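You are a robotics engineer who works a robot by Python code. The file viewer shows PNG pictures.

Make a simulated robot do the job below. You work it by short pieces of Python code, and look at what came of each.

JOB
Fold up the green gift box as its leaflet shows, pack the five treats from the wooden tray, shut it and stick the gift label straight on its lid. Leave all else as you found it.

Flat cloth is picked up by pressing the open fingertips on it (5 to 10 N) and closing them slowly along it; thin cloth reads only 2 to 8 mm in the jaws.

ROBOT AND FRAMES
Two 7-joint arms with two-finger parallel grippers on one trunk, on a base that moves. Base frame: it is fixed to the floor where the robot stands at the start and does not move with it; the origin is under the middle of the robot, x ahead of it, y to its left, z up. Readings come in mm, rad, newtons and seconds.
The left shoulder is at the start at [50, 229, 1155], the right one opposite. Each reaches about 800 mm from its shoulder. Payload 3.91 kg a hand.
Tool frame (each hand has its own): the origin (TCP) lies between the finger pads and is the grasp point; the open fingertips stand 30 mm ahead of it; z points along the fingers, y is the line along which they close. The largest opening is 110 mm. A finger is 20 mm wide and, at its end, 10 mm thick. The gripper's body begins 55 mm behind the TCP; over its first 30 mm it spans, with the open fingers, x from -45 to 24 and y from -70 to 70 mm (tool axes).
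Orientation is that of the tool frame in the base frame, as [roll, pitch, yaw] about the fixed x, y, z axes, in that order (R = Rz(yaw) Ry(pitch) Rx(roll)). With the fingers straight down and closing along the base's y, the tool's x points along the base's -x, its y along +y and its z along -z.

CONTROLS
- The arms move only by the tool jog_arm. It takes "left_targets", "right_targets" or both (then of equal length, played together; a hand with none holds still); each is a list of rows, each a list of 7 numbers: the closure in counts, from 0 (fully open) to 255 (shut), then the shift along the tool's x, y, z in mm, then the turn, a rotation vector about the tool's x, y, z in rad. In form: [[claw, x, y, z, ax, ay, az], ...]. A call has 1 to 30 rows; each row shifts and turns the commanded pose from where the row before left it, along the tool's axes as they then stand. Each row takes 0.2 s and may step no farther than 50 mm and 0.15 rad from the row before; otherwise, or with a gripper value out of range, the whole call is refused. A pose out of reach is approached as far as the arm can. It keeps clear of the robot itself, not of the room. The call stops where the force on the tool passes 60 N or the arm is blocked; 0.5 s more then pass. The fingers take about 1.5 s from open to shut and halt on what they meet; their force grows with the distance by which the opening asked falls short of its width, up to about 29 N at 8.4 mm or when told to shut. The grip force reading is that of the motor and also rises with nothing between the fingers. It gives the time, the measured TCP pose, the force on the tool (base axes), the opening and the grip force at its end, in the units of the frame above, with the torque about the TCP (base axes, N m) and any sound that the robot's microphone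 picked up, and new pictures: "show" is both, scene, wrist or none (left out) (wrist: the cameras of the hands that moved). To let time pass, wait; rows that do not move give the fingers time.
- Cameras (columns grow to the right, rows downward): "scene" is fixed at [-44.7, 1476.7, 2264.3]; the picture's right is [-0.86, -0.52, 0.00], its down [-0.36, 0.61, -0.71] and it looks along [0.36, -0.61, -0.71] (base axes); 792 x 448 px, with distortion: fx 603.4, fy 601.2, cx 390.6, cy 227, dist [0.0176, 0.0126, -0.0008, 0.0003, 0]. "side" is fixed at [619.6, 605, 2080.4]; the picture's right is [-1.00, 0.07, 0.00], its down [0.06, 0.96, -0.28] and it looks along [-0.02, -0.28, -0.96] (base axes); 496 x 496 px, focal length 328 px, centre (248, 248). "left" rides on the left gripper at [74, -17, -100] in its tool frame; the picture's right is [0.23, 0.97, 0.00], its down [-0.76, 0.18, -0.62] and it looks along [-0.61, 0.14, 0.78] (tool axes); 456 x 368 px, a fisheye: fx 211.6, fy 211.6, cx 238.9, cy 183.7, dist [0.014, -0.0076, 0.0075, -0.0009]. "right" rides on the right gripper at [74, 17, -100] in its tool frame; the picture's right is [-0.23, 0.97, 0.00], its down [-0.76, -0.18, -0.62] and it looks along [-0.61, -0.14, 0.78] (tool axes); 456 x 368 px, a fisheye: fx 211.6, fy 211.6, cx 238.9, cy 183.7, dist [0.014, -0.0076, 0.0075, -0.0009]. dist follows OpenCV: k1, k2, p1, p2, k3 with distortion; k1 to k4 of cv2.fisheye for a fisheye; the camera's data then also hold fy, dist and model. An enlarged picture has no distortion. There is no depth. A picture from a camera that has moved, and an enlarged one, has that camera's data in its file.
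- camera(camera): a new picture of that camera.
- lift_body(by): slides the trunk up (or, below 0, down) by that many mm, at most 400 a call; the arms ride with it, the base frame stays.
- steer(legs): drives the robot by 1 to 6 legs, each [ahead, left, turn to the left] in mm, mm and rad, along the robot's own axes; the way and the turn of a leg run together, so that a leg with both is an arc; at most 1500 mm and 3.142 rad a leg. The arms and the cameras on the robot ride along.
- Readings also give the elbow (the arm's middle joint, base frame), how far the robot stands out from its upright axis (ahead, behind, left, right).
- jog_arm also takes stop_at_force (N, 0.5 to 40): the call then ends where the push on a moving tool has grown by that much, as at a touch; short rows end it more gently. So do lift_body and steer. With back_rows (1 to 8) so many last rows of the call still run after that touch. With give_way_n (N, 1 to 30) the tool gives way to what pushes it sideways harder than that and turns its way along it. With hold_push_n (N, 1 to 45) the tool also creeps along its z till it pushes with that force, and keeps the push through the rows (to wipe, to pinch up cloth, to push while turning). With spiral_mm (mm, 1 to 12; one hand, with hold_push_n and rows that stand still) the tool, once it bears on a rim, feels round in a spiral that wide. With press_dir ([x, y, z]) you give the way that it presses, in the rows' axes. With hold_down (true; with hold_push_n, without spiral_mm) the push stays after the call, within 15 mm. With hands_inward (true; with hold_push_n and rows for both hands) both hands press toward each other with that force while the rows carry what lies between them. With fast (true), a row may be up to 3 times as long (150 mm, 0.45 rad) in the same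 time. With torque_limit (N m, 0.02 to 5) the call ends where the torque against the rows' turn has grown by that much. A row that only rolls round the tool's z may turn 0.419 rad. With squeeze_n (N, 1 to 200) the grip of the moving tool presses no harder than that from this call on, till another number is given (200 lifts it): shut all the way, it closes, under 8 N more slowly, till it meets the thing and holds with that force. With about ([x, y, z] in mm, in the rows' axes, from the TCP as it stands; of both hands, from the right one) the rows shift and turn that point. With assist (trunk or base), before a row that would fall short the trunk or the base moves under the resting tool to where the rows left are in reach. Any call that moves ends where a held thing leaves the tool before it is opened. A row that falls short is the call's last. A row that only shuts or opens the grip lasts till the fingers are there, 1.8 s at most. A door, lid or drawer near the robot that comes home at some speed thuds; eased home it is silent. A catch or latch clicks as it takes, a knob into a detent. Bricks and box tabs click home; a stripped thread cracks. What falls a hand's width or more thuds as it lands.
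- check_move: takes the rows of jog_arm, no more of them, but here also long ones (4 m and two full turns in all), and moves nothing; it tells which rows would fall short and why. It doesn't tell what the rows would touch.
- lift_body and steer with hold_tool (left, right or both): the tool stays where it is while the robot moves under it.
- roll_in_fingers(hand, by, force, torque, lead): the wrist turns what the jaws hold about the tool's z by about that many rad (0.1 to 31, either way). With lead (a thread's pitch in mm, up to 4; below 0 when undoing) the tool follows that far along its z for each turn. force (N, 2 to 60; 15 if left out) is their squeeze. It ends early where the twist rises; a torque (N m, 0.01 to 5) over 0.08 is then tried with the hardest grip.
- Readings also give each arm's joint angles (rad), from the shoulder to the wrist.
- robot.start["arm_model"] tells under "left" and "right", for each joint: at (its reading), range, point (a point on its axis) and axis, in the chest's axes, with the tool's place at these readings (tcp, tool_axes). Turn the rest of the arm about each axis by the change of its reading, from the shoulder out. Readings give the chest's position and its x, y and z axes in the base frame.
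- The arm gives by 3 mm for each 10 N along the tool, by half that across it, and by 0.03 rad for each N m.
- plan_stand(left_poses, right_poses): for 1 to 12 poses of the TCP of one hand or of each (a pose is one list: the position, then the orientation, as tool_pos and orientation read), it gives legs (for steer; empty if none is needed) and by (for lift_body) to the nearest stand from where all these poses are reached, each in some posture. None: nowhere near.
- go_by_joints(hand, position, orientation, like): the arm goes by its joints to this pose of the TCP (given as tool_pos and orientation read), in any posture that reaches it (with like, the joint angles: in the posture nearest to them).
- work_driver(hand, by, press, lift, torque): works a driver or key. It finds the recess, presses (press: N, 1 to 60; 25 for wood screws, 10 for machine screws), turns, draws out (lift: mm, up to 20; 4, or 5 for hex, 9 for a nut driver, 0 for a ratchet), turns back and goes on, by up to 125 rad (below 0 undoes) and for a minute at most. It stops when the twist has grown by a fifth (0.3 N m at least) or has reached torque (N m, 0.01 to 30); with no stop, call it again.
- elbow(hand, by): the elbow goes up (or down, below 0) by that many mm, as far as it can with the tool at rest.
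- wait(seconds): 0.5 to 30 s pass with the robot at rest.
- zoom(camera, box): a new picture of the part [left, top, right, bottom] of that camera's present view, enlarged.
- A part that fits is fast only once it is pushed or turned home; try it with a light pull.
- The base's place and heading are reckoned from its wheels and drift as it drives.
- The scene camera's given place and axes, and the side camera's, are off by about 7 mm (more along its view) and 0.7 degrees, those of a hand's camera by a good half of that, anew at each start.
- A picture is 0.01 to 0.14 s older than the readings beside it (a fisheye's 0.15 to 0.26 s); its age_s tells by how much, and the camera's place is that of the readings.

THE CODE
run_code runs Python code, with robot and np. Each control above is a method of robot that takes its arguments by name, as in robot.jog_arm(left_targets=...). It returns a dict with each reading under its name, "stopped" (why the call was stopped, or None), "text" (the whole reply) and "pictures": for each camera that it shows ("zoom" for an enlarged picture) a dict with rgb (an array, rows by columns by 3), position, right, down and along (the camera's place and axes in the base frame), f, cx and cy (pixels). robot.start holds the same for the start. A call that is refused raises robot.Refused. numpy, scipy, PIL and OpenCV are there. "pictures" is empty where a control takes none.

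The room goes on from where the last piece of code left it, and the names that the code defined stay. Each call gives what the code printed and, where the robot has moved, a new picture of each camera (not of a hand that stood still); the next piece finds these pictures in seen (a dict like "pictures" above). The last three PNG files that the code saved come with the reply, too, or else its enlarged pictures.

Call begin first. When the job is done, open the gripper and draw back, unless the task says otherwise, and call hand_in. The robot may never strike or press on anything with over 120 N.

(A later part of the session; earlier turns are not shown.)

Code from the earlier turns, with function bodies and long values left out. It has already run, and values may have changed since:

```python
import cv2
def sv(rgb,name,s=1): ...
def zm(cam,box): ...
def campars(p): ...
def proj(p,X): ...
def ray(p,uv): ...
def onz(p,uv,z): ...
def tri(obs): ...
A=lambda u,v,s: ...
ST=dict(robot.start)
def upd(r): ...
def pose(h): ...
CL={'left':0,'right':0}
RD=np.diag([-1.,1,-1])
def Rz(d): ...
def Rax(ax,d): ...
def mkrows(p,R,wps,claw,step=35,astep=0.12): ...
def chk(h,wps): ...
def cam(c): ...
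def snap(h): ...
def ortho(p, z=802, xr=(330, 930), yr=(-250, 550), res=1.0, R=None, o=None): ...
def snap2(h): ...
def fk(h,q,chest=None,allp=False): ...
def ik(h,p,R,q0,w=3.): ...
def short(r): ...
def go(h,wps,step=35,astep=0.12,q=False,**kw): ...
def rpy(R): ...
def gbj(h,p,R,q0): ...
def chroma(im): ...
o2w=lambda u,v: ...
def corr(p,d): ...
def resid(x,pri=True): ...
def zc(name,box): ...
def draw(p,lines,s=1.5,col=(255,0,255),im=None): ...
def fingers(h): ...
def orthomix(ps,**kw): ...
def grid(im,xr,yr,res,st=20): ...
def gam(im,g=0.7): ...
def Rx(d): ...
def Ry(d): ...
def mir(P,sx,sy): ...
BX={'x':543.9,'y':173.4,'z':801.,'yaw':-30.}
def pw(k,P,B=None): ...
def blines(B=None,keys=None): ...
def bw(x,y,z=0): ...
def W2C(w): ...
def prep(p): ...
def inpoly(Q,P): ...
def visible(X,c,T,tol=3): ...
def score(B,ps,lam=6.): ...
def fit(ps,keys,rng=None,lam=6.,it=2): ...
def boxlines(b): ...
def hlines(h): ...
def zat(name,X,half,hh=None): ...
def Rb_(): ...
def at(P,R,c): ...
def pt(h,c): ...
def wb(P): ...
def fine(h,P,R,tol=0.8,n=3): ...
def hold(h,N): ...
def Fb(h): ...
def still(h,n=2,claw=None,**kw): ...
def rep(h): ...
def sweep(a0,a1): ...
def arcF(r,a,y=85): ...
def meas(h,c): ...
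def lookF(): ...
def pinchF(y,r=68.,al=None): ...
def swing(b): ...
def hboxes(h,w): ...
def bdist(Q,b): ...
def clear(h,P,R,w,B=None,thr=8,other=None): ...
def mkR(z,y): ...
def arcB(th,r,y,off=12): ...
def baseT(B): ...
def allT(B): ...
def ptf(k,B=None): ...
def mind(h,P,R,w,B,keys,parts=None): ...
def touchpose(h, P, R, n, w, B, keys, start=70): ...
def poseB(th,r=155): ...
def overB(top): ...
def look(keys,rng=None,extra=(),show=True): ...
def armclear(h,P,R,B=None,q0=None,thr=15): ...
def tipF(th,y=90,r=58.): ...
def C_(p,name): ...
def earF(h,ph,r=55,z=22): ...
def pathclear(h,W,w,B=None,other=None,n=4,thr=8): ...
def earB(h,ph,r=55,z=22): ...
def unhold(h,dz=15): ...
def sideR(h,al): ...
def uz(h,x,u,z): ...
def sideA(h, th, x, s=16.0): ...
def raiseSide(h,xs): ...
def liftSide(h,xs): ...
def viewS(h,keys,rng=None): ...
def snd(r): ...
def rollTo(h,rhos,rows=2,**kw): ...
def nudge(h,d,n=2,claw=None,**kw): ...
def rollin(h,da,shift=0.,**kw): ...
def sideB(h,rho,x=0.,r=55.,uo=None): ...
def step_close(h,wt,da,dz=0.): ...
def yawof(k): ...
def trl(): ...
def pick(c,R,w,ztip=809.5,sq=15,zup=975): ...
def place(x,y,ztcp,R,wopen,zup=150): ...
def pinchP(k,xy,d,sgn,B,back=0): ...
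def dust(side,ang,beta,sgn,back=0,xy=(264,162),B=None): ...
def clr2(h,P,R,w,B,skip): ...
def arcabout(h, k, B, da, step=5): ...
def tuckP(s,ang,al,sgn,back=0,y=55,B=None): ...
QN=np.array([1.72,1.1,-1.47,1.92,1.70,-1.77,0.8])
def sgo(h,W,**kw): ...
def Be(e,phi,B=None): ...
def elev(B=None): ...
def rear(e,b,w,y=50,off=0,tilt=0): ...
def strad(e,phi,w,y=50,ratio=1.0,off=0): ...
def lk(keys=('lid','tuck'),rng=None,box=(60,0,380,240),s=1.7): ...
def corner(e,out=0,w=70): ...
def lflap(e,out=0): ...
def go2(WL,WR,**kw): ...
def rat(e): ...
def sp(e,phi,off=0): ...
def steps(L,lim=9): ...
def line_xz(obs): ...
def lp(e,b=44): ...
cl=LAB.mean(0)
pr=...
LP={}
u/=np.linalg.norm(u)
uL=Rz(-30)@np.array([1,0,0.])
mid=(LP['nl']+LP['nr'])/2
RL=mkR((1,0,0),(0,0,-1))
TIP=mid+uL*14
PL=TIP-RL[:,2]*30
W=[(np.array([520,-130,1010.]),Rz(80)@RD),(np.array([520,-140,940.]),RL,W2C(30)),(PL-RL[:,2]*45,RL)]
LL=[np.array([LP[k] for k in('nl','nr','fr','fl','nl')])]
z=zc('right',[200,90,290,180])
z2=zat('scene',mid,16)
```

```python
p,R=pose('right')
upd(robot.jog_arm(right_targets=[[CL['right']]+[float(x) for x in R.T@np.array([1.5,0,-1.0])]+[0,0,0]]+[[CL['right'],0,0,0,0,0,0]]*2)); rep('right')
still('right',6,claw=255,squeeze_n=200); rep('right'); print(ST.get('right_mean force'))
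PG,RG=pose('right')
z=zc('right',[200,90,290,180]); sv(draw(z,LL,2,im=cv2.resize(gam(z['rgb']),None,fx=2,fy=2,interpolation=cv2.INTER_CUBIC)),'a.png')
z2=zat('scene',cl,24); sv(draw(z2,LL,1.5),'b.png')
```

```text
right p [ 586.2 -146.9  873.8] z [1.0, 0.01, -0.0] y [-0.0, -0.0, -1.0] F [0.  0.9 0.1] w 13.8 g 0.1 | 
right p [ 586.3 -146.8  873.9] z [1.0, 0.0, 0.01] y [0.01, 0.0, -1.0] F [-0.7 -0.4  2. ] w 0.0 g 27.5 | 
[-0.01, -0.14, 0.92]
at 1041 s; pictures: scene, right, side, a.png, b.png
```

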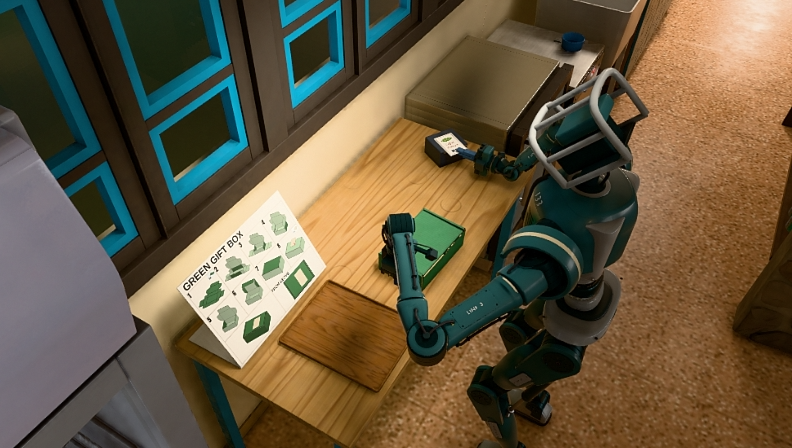

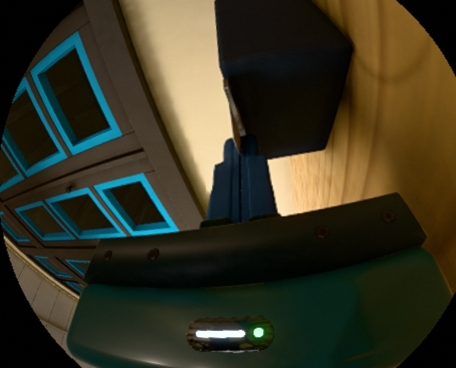

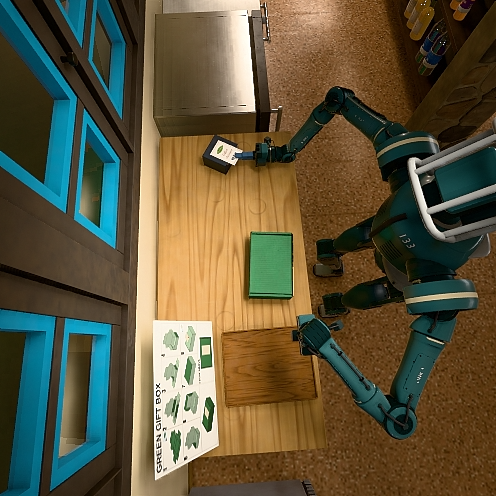

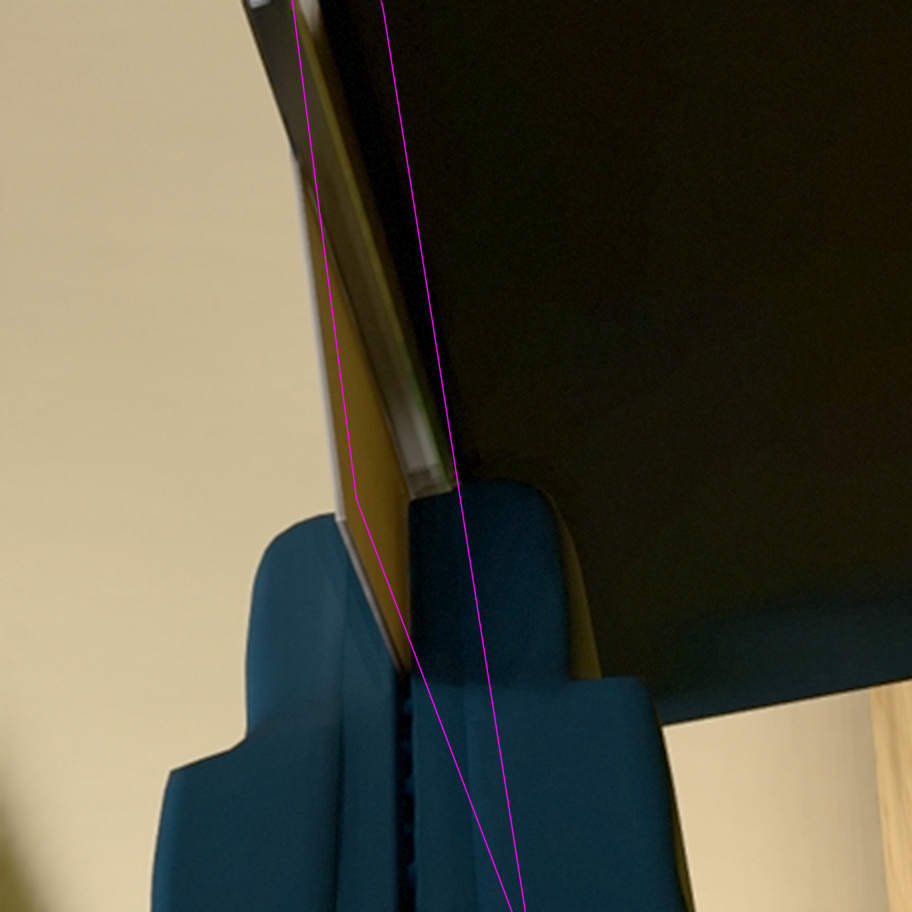

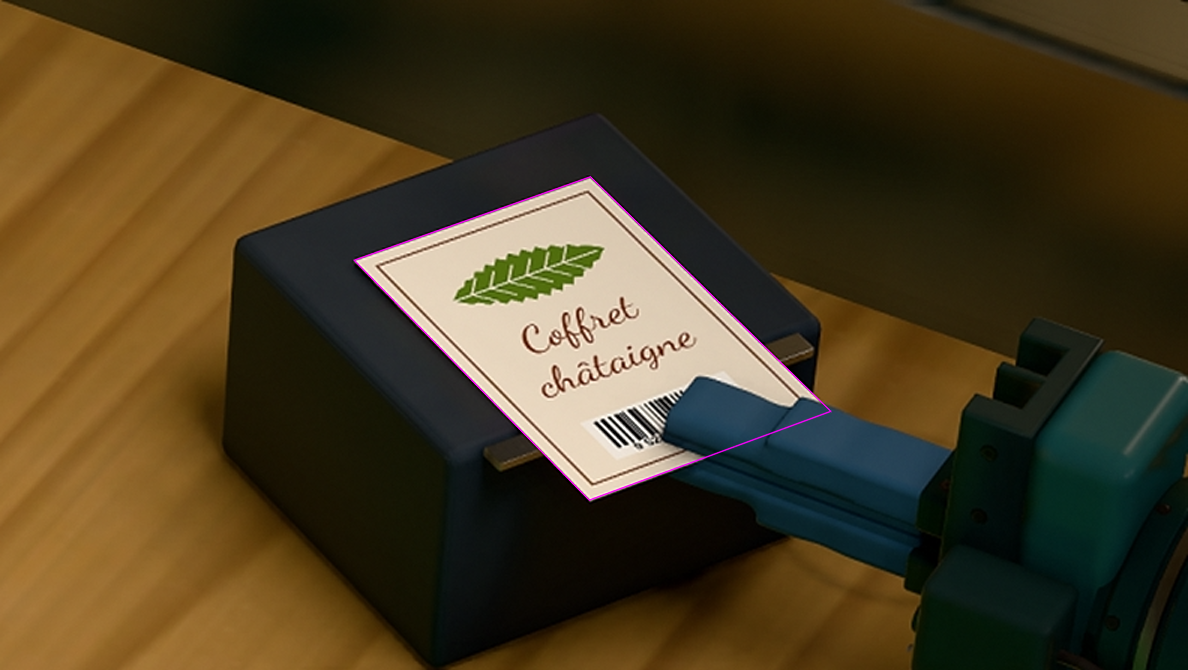

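```python
def stepw(h,d,n=2,z=3,**kw):
    p,R=pose(h); r=upd(robot.jog_arm(**{h+'_targets':[[CL[h]]+[float(x) for x in R.T@np.array(d,float)/n]+[0,0,0]]*n+[[CL[h],0,0,0,0,0,0]]*z},**kw))
    print(pose(h)[0],'F',ST.get(h+'_mean force'),'g',ST[h+'_grasp_force'],snd(r),r['stopped']); return r
for d in ((2,1.5),(3,0.5),(4,0.5),(6,1),(10,1)):
    stepw('right',-uL*d[0]+[0,0,d[1]])
    if np.linalg.norm(ST['right_mean force'])>6: break
z2=zat('scene',cl,28); sv(draw(z2,LL,1.5),'b.png')
```

```text
[ 582.9 -146.2  875.8] F [0.17, 0.05, -0.04] g 27.0 [] None
[ 582.  -144.1  876.7] F [-0.02, 0.14, -0.03] g 27.6 [] None
[ 578.6 -142.1  876.7] F [-0.14, 0.13, -0.23] g 26.8 [] None
[ 572.7 -138.4  878.3] F [0.13, 0.03, -0.04] g 27.0 [] None
[ 563.2 -133.5  879.7] F [-0.14, -0.07, 0.03] g 27.3 [] None
at 1046 s; pictures: scene, right, side, b.png
```

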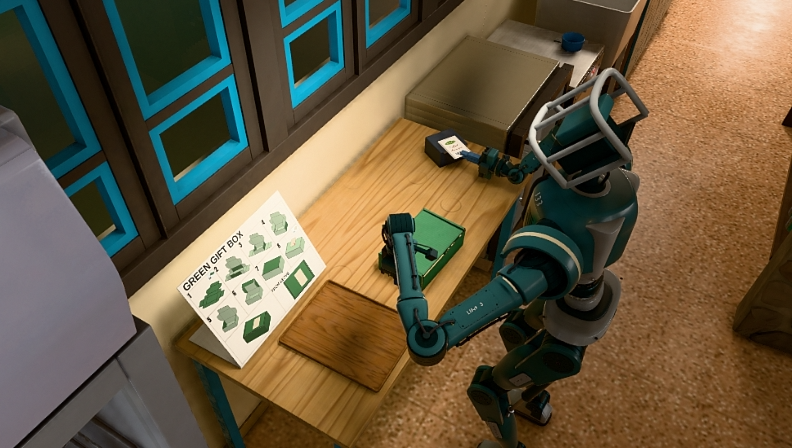

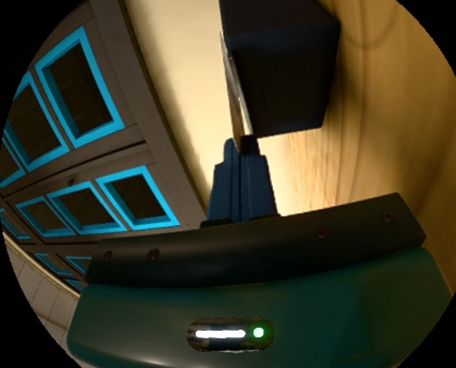

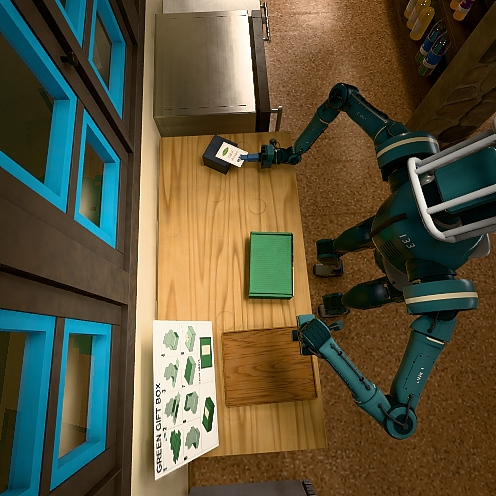

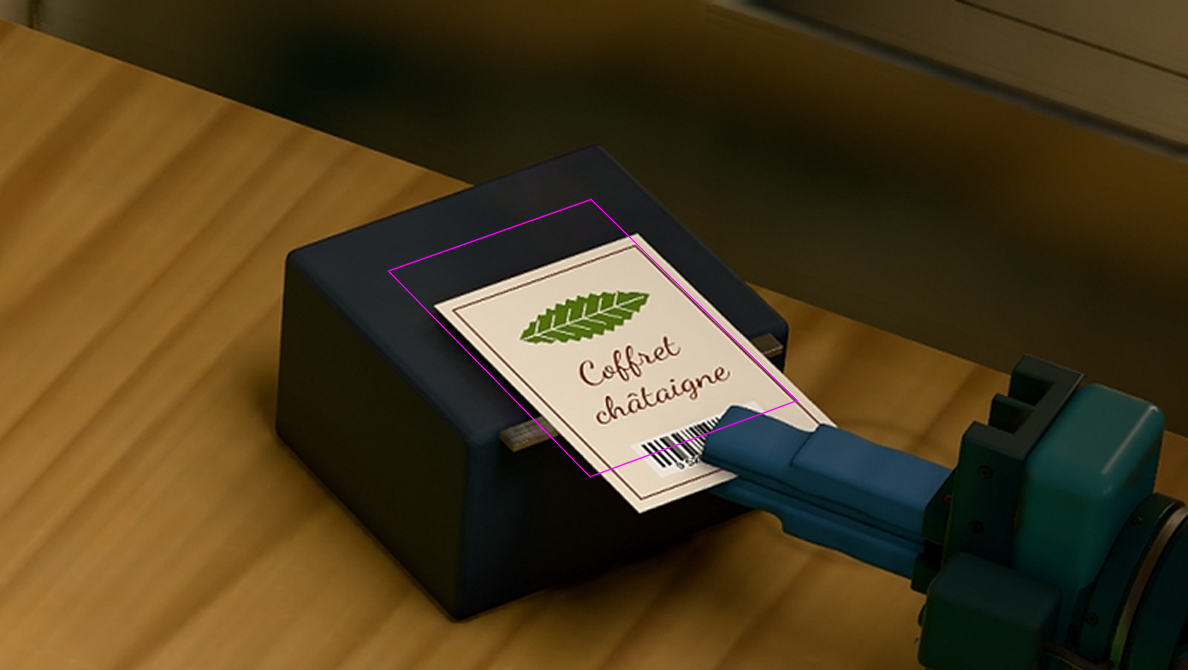

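```python
p,R=pose('right'); sgo('right',[(p-uL*25+[0,0,15],R),(p-uL*70+[0,20,70],R)],step=15)
LLt=(LL[0]-PG)@RG   # label corners in the tool frame as gripped
LLt[:,1]=0; print(LLt.round(1))
p,R=pose('right'); Lw=LLt@R.T+p
zs=zat('side',Lw[:4].mean(0),24); zz=zat('scene',Lw[:4].mean(0),28)
sv(draw(zs,[Lw],1.8),'a.png'); sv(draw(zz,[Lw],1.5),'b.png')
zb=zat('side',bw(0,0,80),42); zb2=zat('scene',bw(0,0,60),52)
BX.update(Be(-1.5,89)); fit([zb,zb2],['x','y','yaw'])
sv(np.hstack([gam(zb['rgb']),draw(zb,blines(keys=['lid','F','rL','rR']),1)]),'c.png',1.7)
```

```text
right p [503.7 -77.6 948.9] z [1.0, 0.0, 0.01] y [0.01, 0.0, -1.0] F [-0.3 -1.1  0.1] w 0.0 g 27.4 | 
[[-40.7   0.   35.4]
 [ 25.8   0.   -3. ]
 [ 84.1   0.   96.4]
 [ 16.9   0.  134.3]
 [-40.7   0.   35.4]]
{'x': 507.9, 'y': 320.1, 'yaw': -5.3}
at 1048 s; pictures: scene, right, side, a.png, b.png, c.png
```

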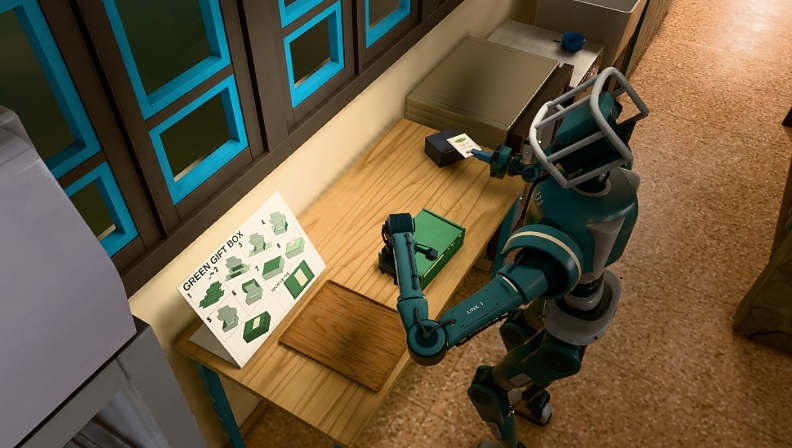

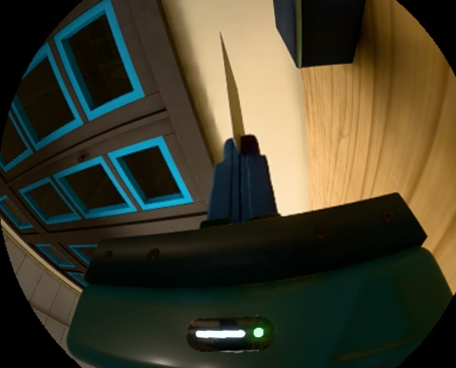

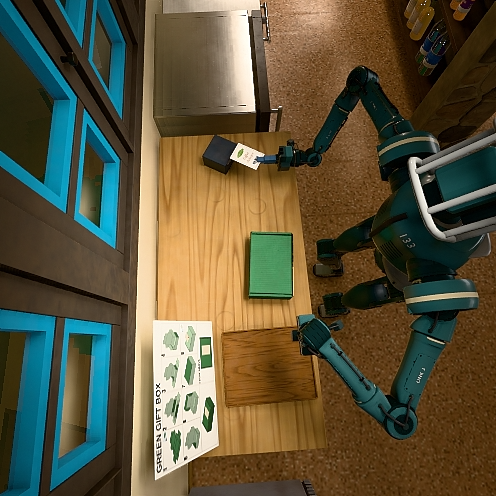

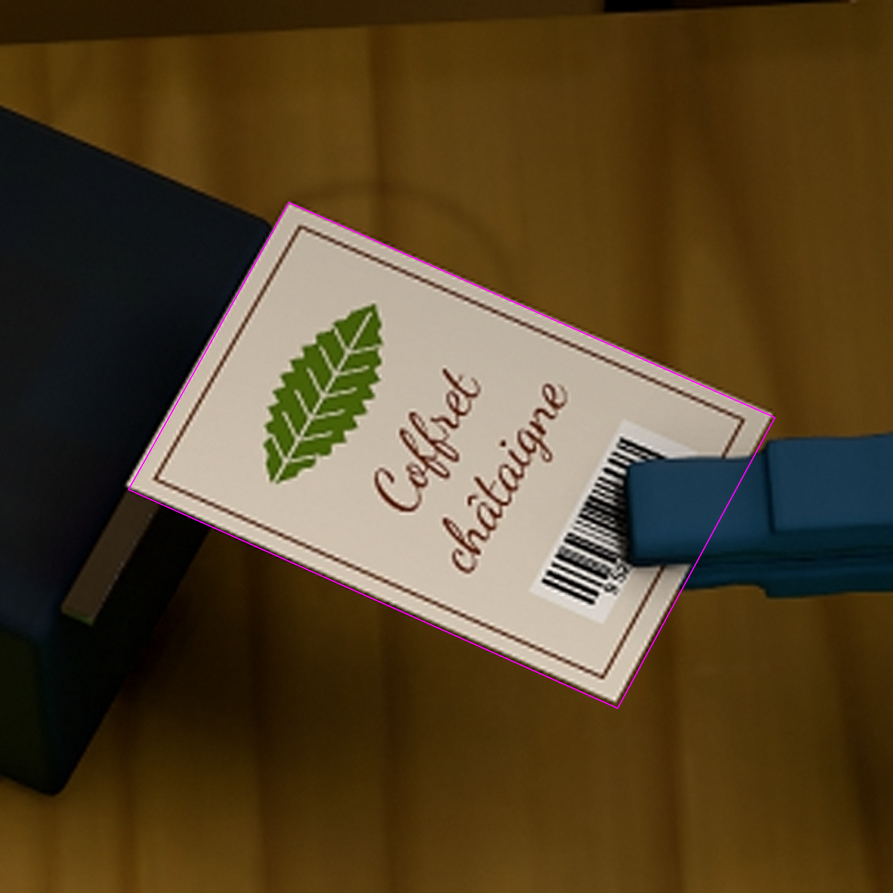

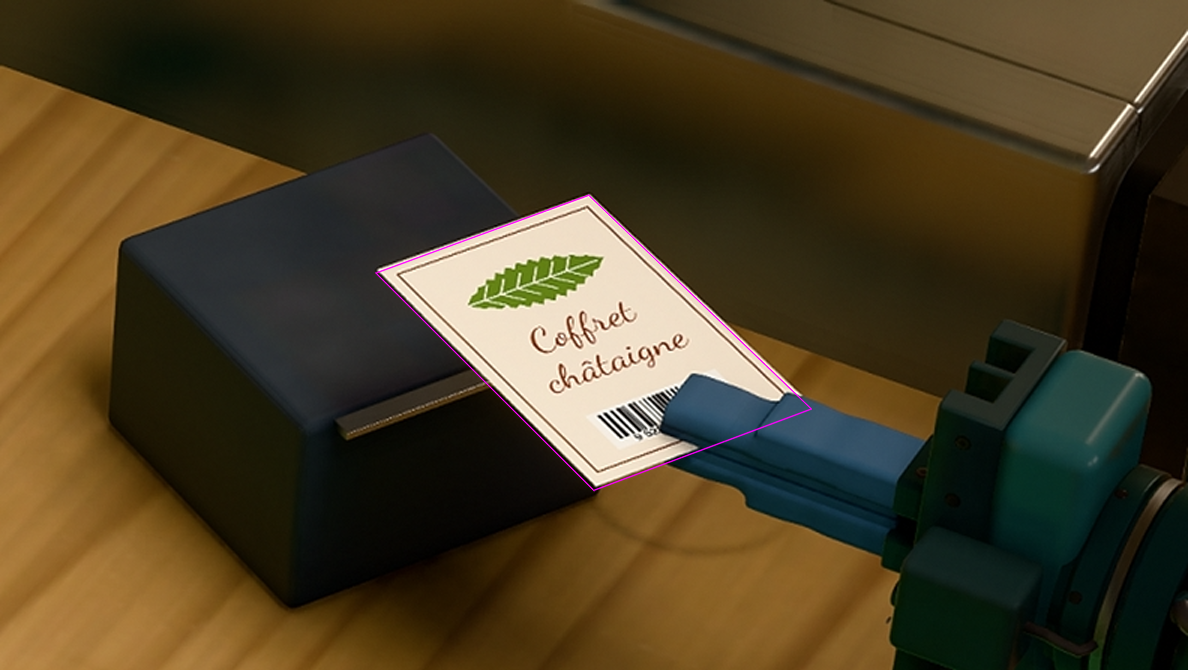

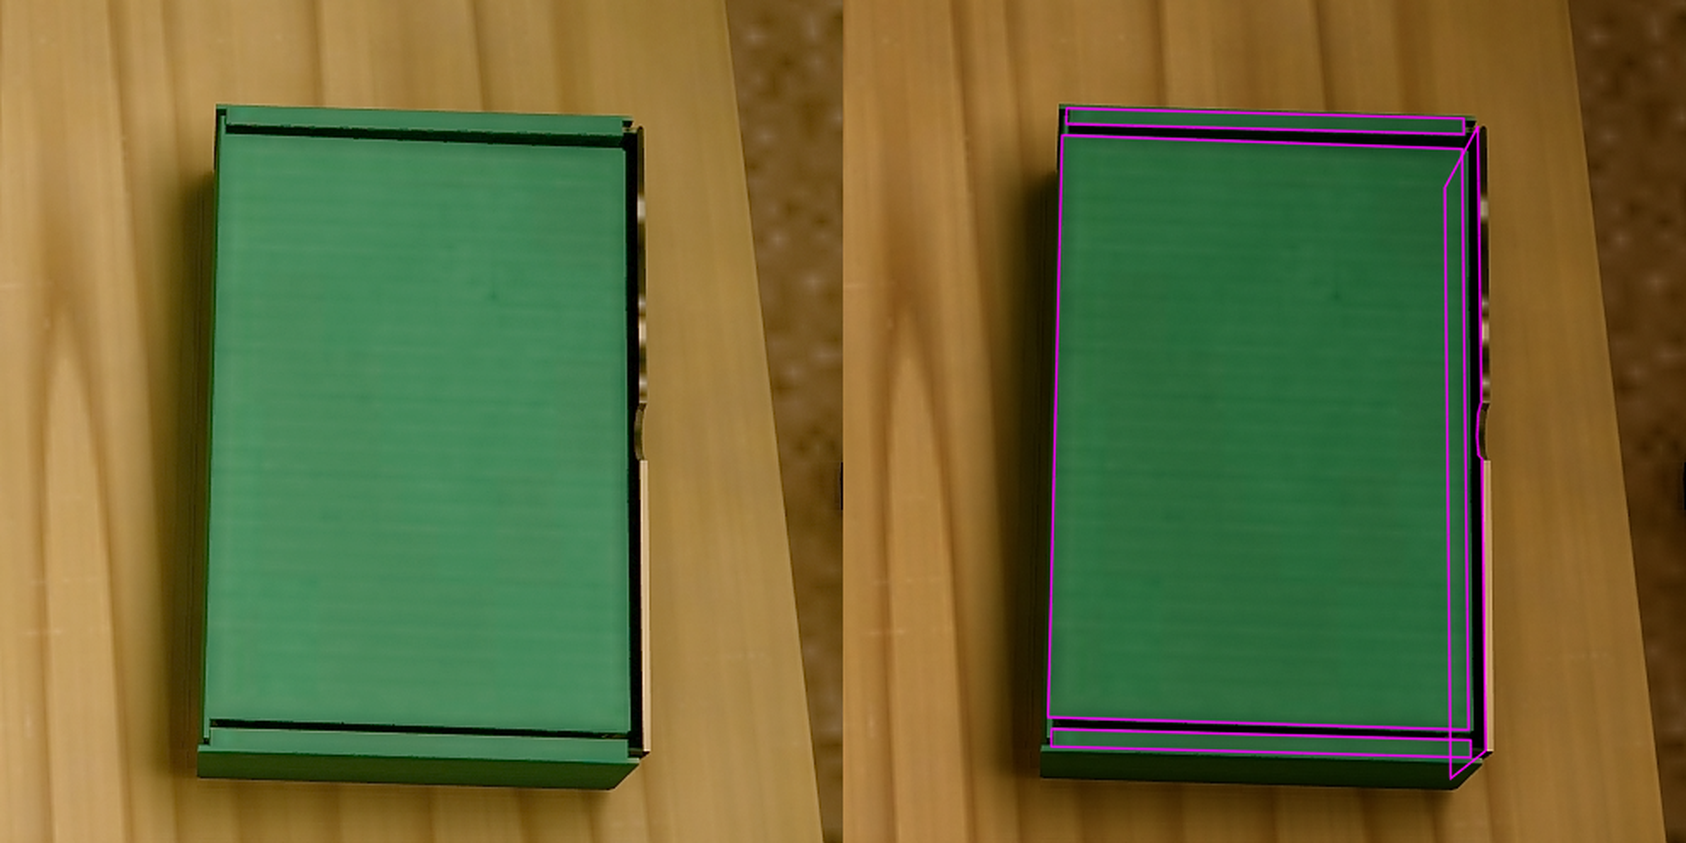

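```python
BX['x']=507.2
cL=LLt[:4].mean(0); ax=(LLt[2]+LLt[3]-LLt[0]-LLt[1]); ax/=np.linalg.norm(ax); up=np.array([0,-1,0.]); ML=np.c_[ax,np.cross(up,ax),up]
far=cL+ax*57.3
def labpose(pit,dz=0,dx=0,dy=0,dyaw=0):
    R=Rb_()@Rz(dyaw)@Ry(pit)@ML.T
    return at(bw(57.3+dx,-20.3+dy,80.8+dz),R,far)
for pit in (7,8,9,10,11):
    P,R=labpose(pit); print(pit,wb(P).round(1),clear('right',P,R,7))
P,R=labpose(10)
W=[(np.array([470,120,975.]),Rz(20)@RL),labpose(10,50),labpose(10,15)]
chk('right',W+[labpose(10),(P-Rb_()@[40,0,0],R),(P-Rb_()@[40,0,-60],R)])
```

```text
7 [-66.7 -34.9  96. ] fin+/F:-4 tip+/lid:1 fin+/lid:-2 fin+/tuck:-1
8 [-66.4 -34.9  98.2] fin+/F:-1 tip+/lid:2 fin+/lid:-1 fin+/tuck:1
9 [-66.1 -34.9 100.3] fin+/F:1 tip+/lid:4 fin+/lid:1 fin+/tuck:4
10 [-65.7 -34.9 102.5] fin+/F:4 tip+/lid:6 fin+/lid:3 fin+/tuck:6
11 [-65.3 -34.9 104.6] fin+/F:6 tip+/lid:7 fin+/lid:5
every row is in reach
at 1048 s; pictures: scene, side
```

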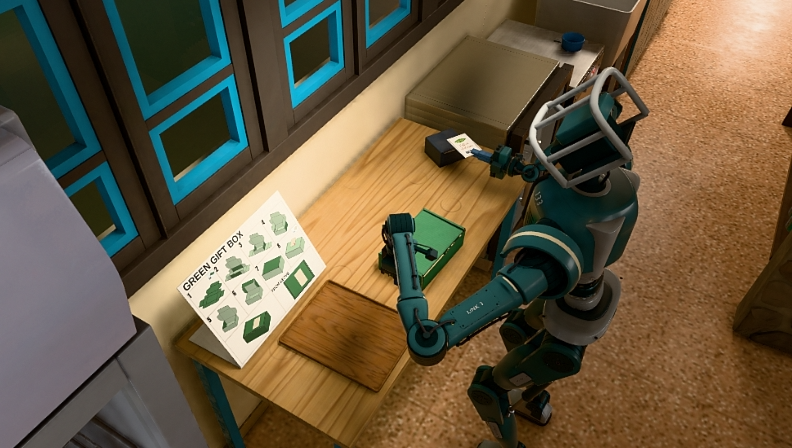

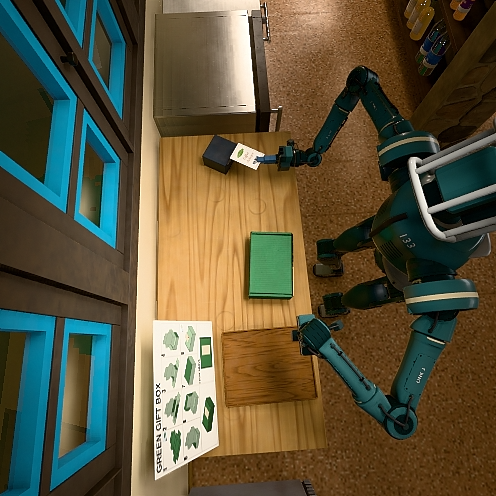

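```python
W=[(np.array([470,120,975.]),Rz(20)@RL),labpose(10,60),labpose(10,12)]
pathclear('right',W,1)
sgo('right',W,step=25); fine('right',*labpose(10,12)); rep('right'); print(ST['right_elbow'],ST['right_joint angles'])
Rp=Rb_()@RD
WL=[(bw(40,200,230),Rp),(bw(50,-20,190),Rp)]
pathclear('left',WL+[(bw(50,-20,114),Rp)],0,other=(*pose('right'),0)); sgo('left',WL); still('left',2)
p,R=pose('right'); Lw=LLt@R.T+p
TG=np.array([bw(x,y,80.7-(57.3-x)*0.033) for x,y in((-57.3,17.9),(-57.3,-58.5),(57.3,-58.5),(57.3,17.9),(-57.3,17.9))])
z=zc('left',[120,0,360,200]); im=draw(z,[Lw],2); im=draw(z,[TG]+blines(keys=['lid','F','rL','rR']),2,col=(255,255,0),im=im); sv(im,'a.png')
zz=zat('scene',bw(0,-20,80),40); im=draw(zz,[Lw],1.6); im=draw(zz,[TG]+blines(keys=['lid','F','rL','rR']),1.6,col=(255,255,0),im=im); sv(im,'b.png')
print(np.array([wb(x) for x in Lw[:4]]).round(1))
```

```text
right p [441.2 291.3 913.9] z [0.89, 0.42, -0.15] y [-0.17, 0.02, -0.98] F [-0.6 -0.6  1.1] w 0.0 g 27.0 | 
right p [437.1 290.  915.3] z [0.89, 0.43, -0.15] y [-0.17, 0.01, -0.99] F [-0.2  0.7  0. ] w 0.0 g 27.3 | 
[325.7, -68.4, 1047.2] [0.965, 0.55, -2.028, 2.094, -0.794, -1.34, 0.363]
 seg 2 1.0 tip+/lid:3 tip-/lid:3
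left p [553.3 295.1 987.9] z [0.0, 0.0, -1.0] y [0.09, 1.0, 0.0] F [-0.4 -0.5 -0.6] w 0.2 g 0.0 | 
[[-57.   16.7 113.1]
 [-56.4 -60.1 113.6]
 [ 57.1 -60.1  93.8]
 [ 55.7  17.   93.5]]
at 1058 s; pictures: scene, right, left, side, a.png, b.png
```

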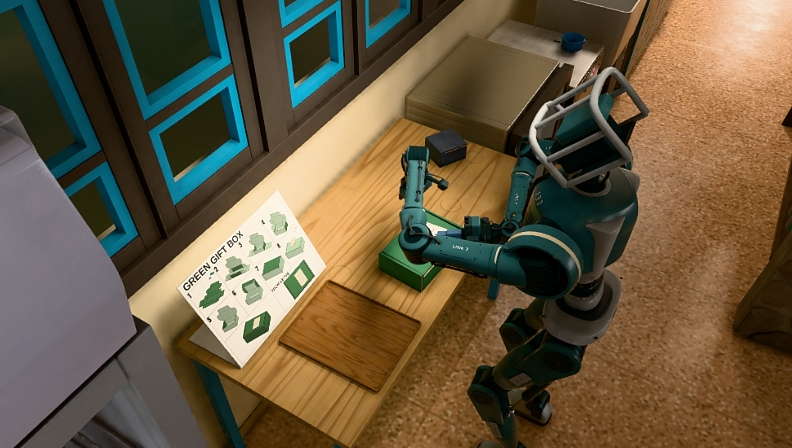

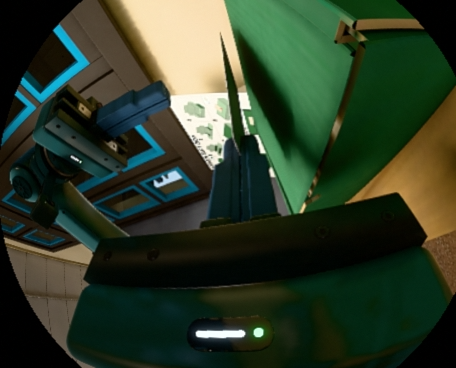

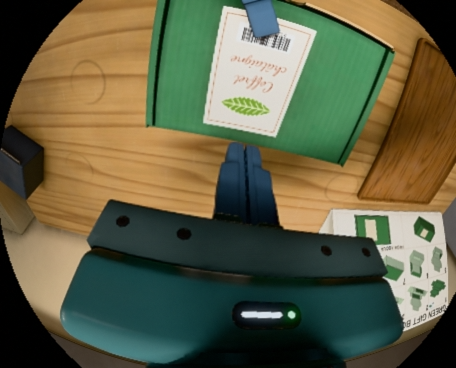

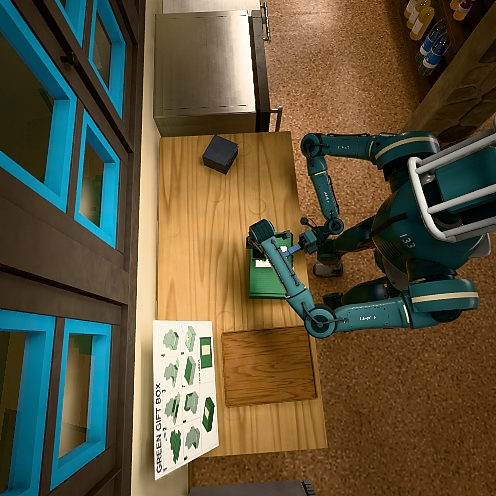

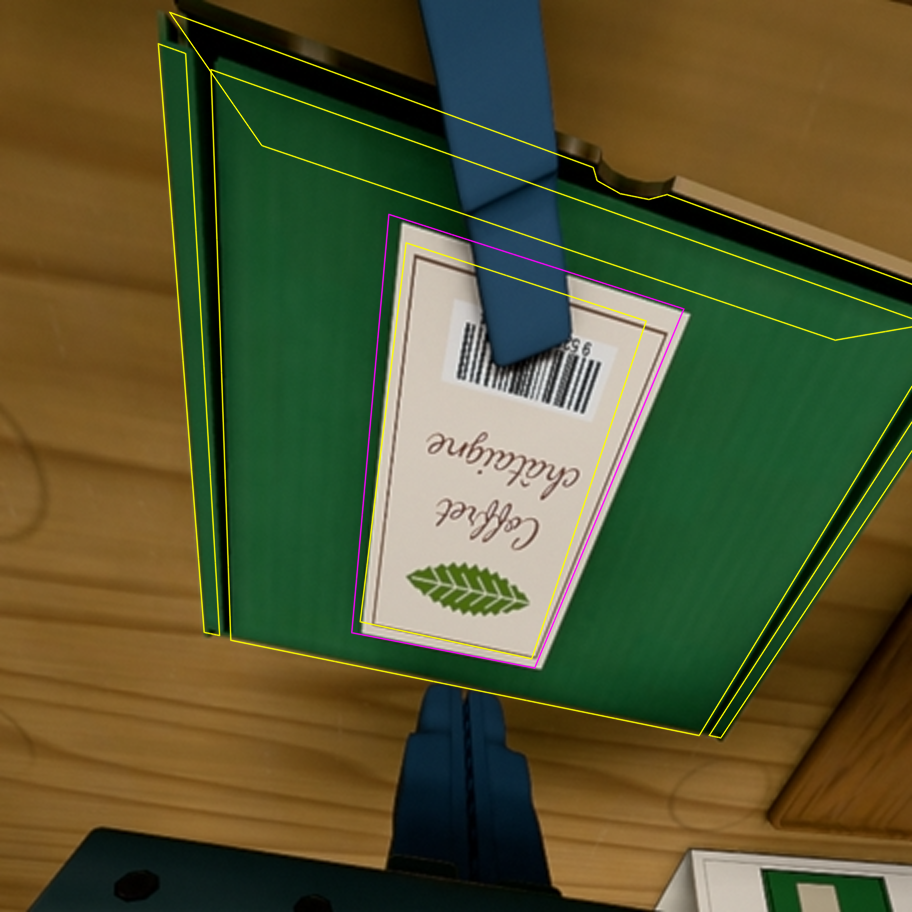

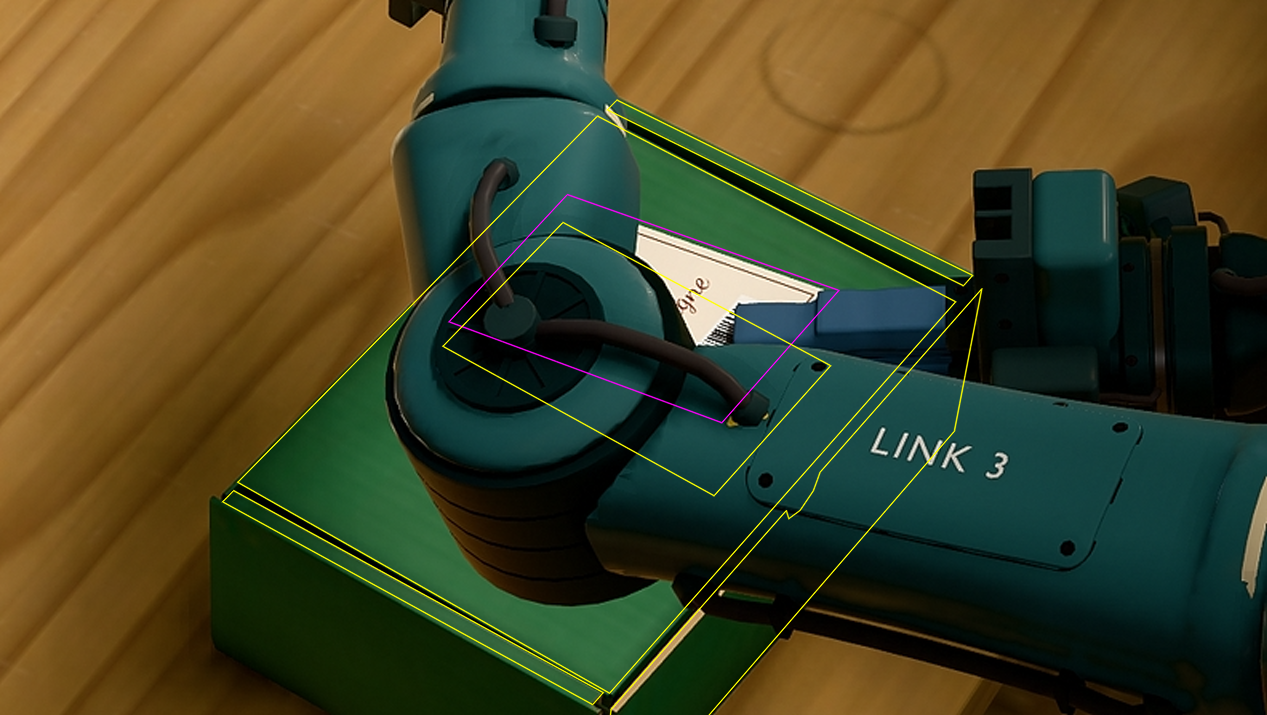

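```python
def labmeas(z,zs_,show='c.png'):
    # rectify on the plane of the held label and on the lid, find the white quadrilateral
    im=z['rgb'].astype(int); m=((im.min(2)>120)&(im.max(2)-im.min(2)<70)).astype(np.uint8)
    return m
pts={'nl':(690,314),'nr':(402,223),'fr':(362,631),'fl':(543,669)}
Q=np.array([wb(onz(z,A(*pts[k],2),Lw[i][2])) for i,k in enumerate(('nl','nr','fr','fl'))]); print(Q.round(1),Q.mean(0).round(1))
print('yaw sides',np.degrees(np.arctan2(Q[3,1]-Q[0,1],Q[3,0]-Q[0,0])).round(2),np.degrees(np.arctan2(Q[2,1]-Q[1,1],Q[2,0]-Q[1,0])).round(2),'ends',np.degrees(np.arctan2(-(Q[0,0]-Q[1,0]),Q[0,1]-Q[1,1])).round(2),np.degrees(np.arctan2(-(Q[3,0]-Q[2,0]),Q[3,1]-Q[2,1])).round(2))
o=ortho(z,80,(-100,100),(-140,140),0.25,R=Rb_(),o=bw(0,0,0)); 
for x in (-80,-57.3,0,57.3,80): cv2.line(o,(0,int((100-x)*4)),(1119,int((100-x)*4)),(255,0,255),1)
for y in (-124.7,-112.5,-58.5,17.9,112.5,124.7): cv2.line(o,(int((140-y)*4),0),(int((140-y)*4),799),(255,0,255),1)
sv(gam(o),'a.png',1.3)
z=zc('right',[195,10,305,150]); sv(gam(z['rgb']),'b.png',2)
```

```text
[[-56.5  18.9 113.1]
 [-55.7 -56.7 113.6]
 [ 55.7 -56.   93.8]
 [ 55.5  20.8  93.5]] [ -0.2 -18.3 103.5]
yaw sides 1.01 0.38 ends 0.61 0.11
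at 1058 s; pictures: a.png, b.png
```

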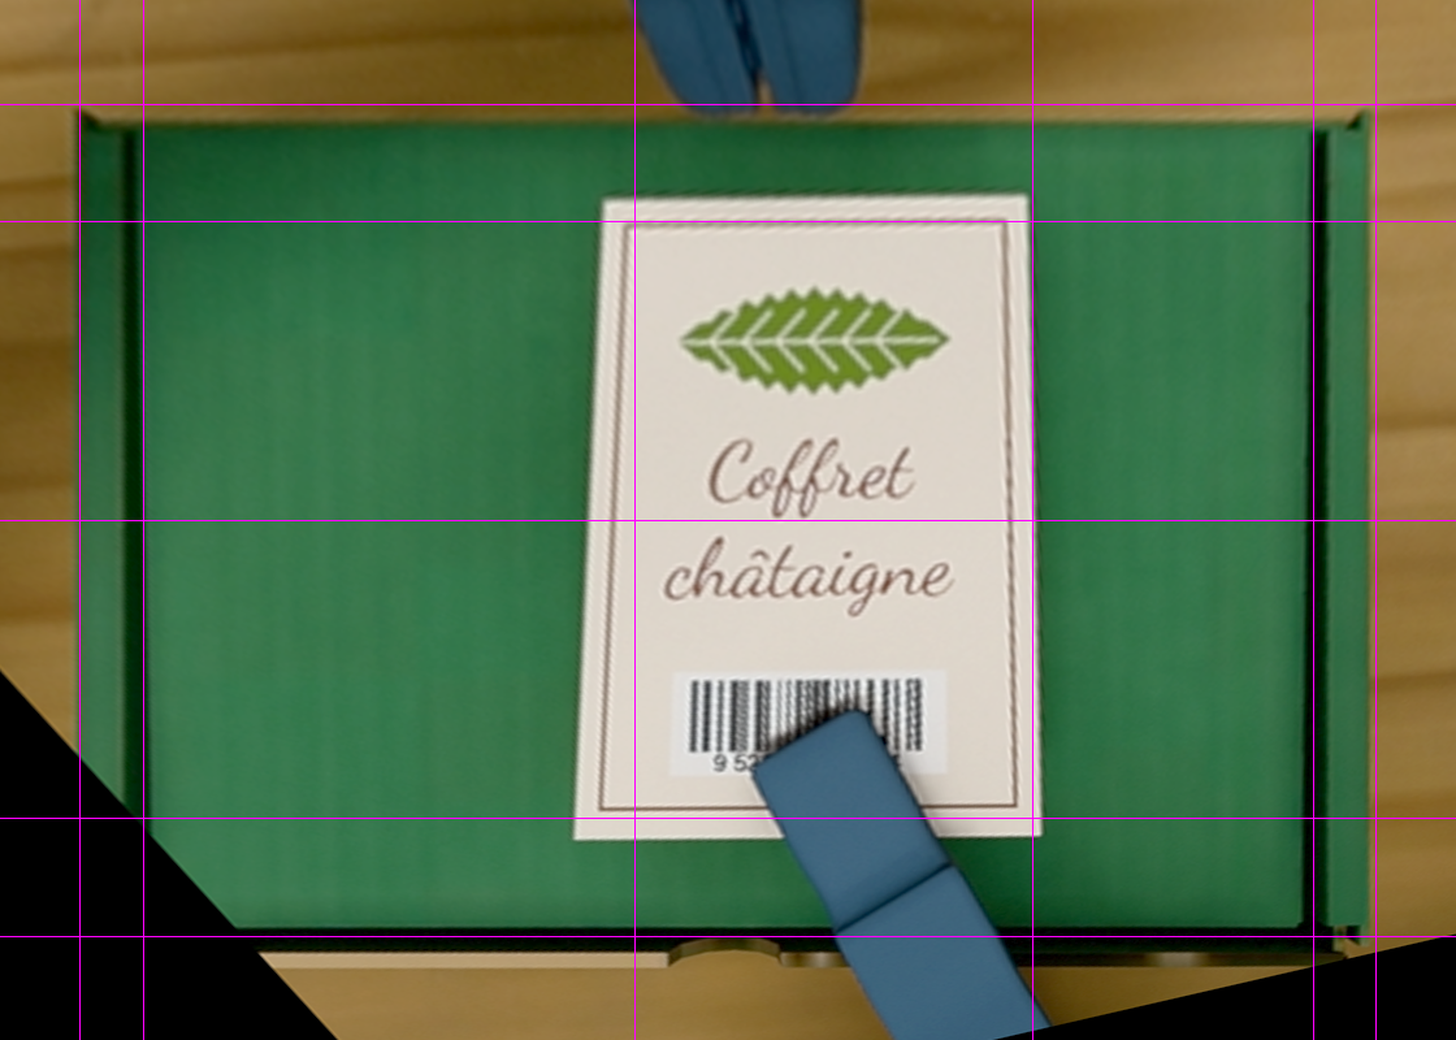

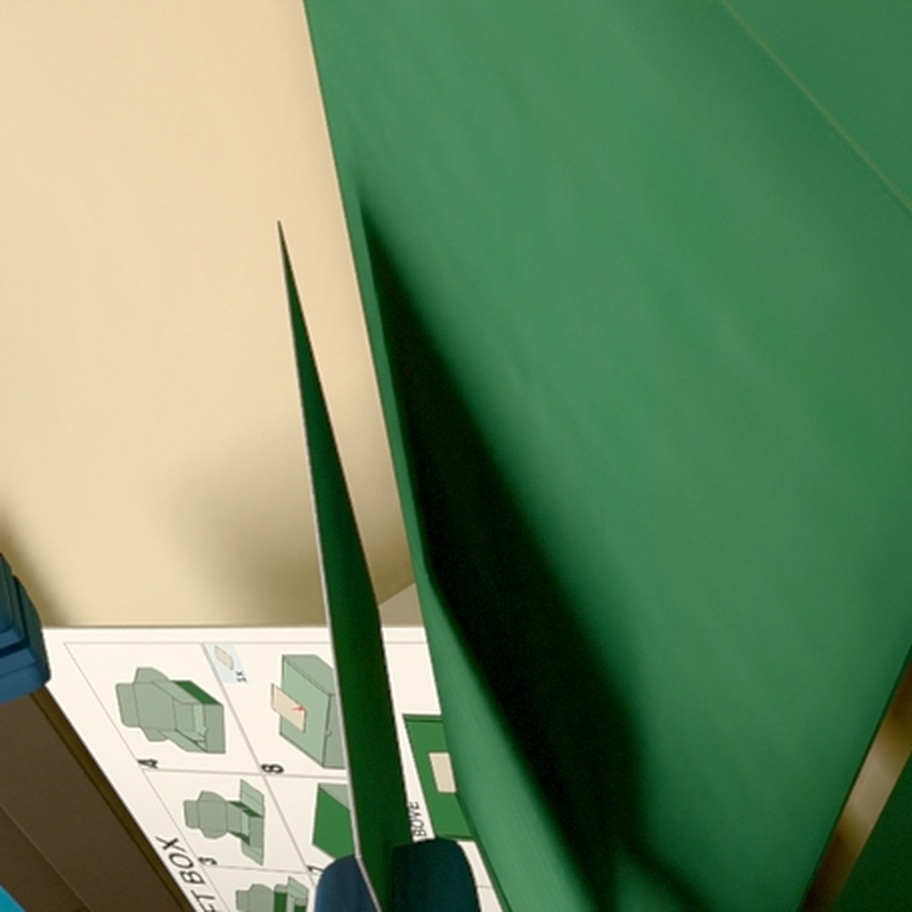

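```python
T=lambda dz:labpose(10,dz,dx=-0.5,dy=-2.7,dyaw=-0.35)
sgo('right',[T(4)],step=3,q=True); fine('right',*T(3.5),tol=0.7,n=4); rep('right')
p,R=pose('right'); Lw=LLt@R.T+p; print(np.array([wb(x) for x in Lw[:4]]).round(1))
z=zc('right',[195,10,305,150]); sv(gam(z['rgb']),'b.png',2)
z=zc('left',[120,0,360,200]); o=ortho(z,80,(-100,100),(-140,140),0.25,R=Rb_(),o=bw(-1.25,1.25,0))
for x in (-80,-57.3,0,57.3,80): cv2.line(o,(0,int((100-x)*4)),(1119,int((100-x)*4)),(255,0,255),1)
for y in (-124.7,-112.5,-58.5,17.9,112.5,124.7): cv2.line(o,(int((140-y)*4),0),(int((140-y)*4),799),(255,0,255),1)
sv(gam(o),'a.png',1.3)
```

```text
right p [436.1 288.4 905.8] z [0.89, 0.43, -0.14] y [-0.17, 0.02, -0.99] F [ 0.3  0.5 -0.1] w 0.0 g 27.2 | 
[[-58.1  15.  104.3]
 [-57.6 -61.8 103.9]
 [ 56.  -61.8  84.4]
 [ 54.7  15.3  85. ]]
at 1063 s; pictures: scene, right, side, b.png, a.png
```

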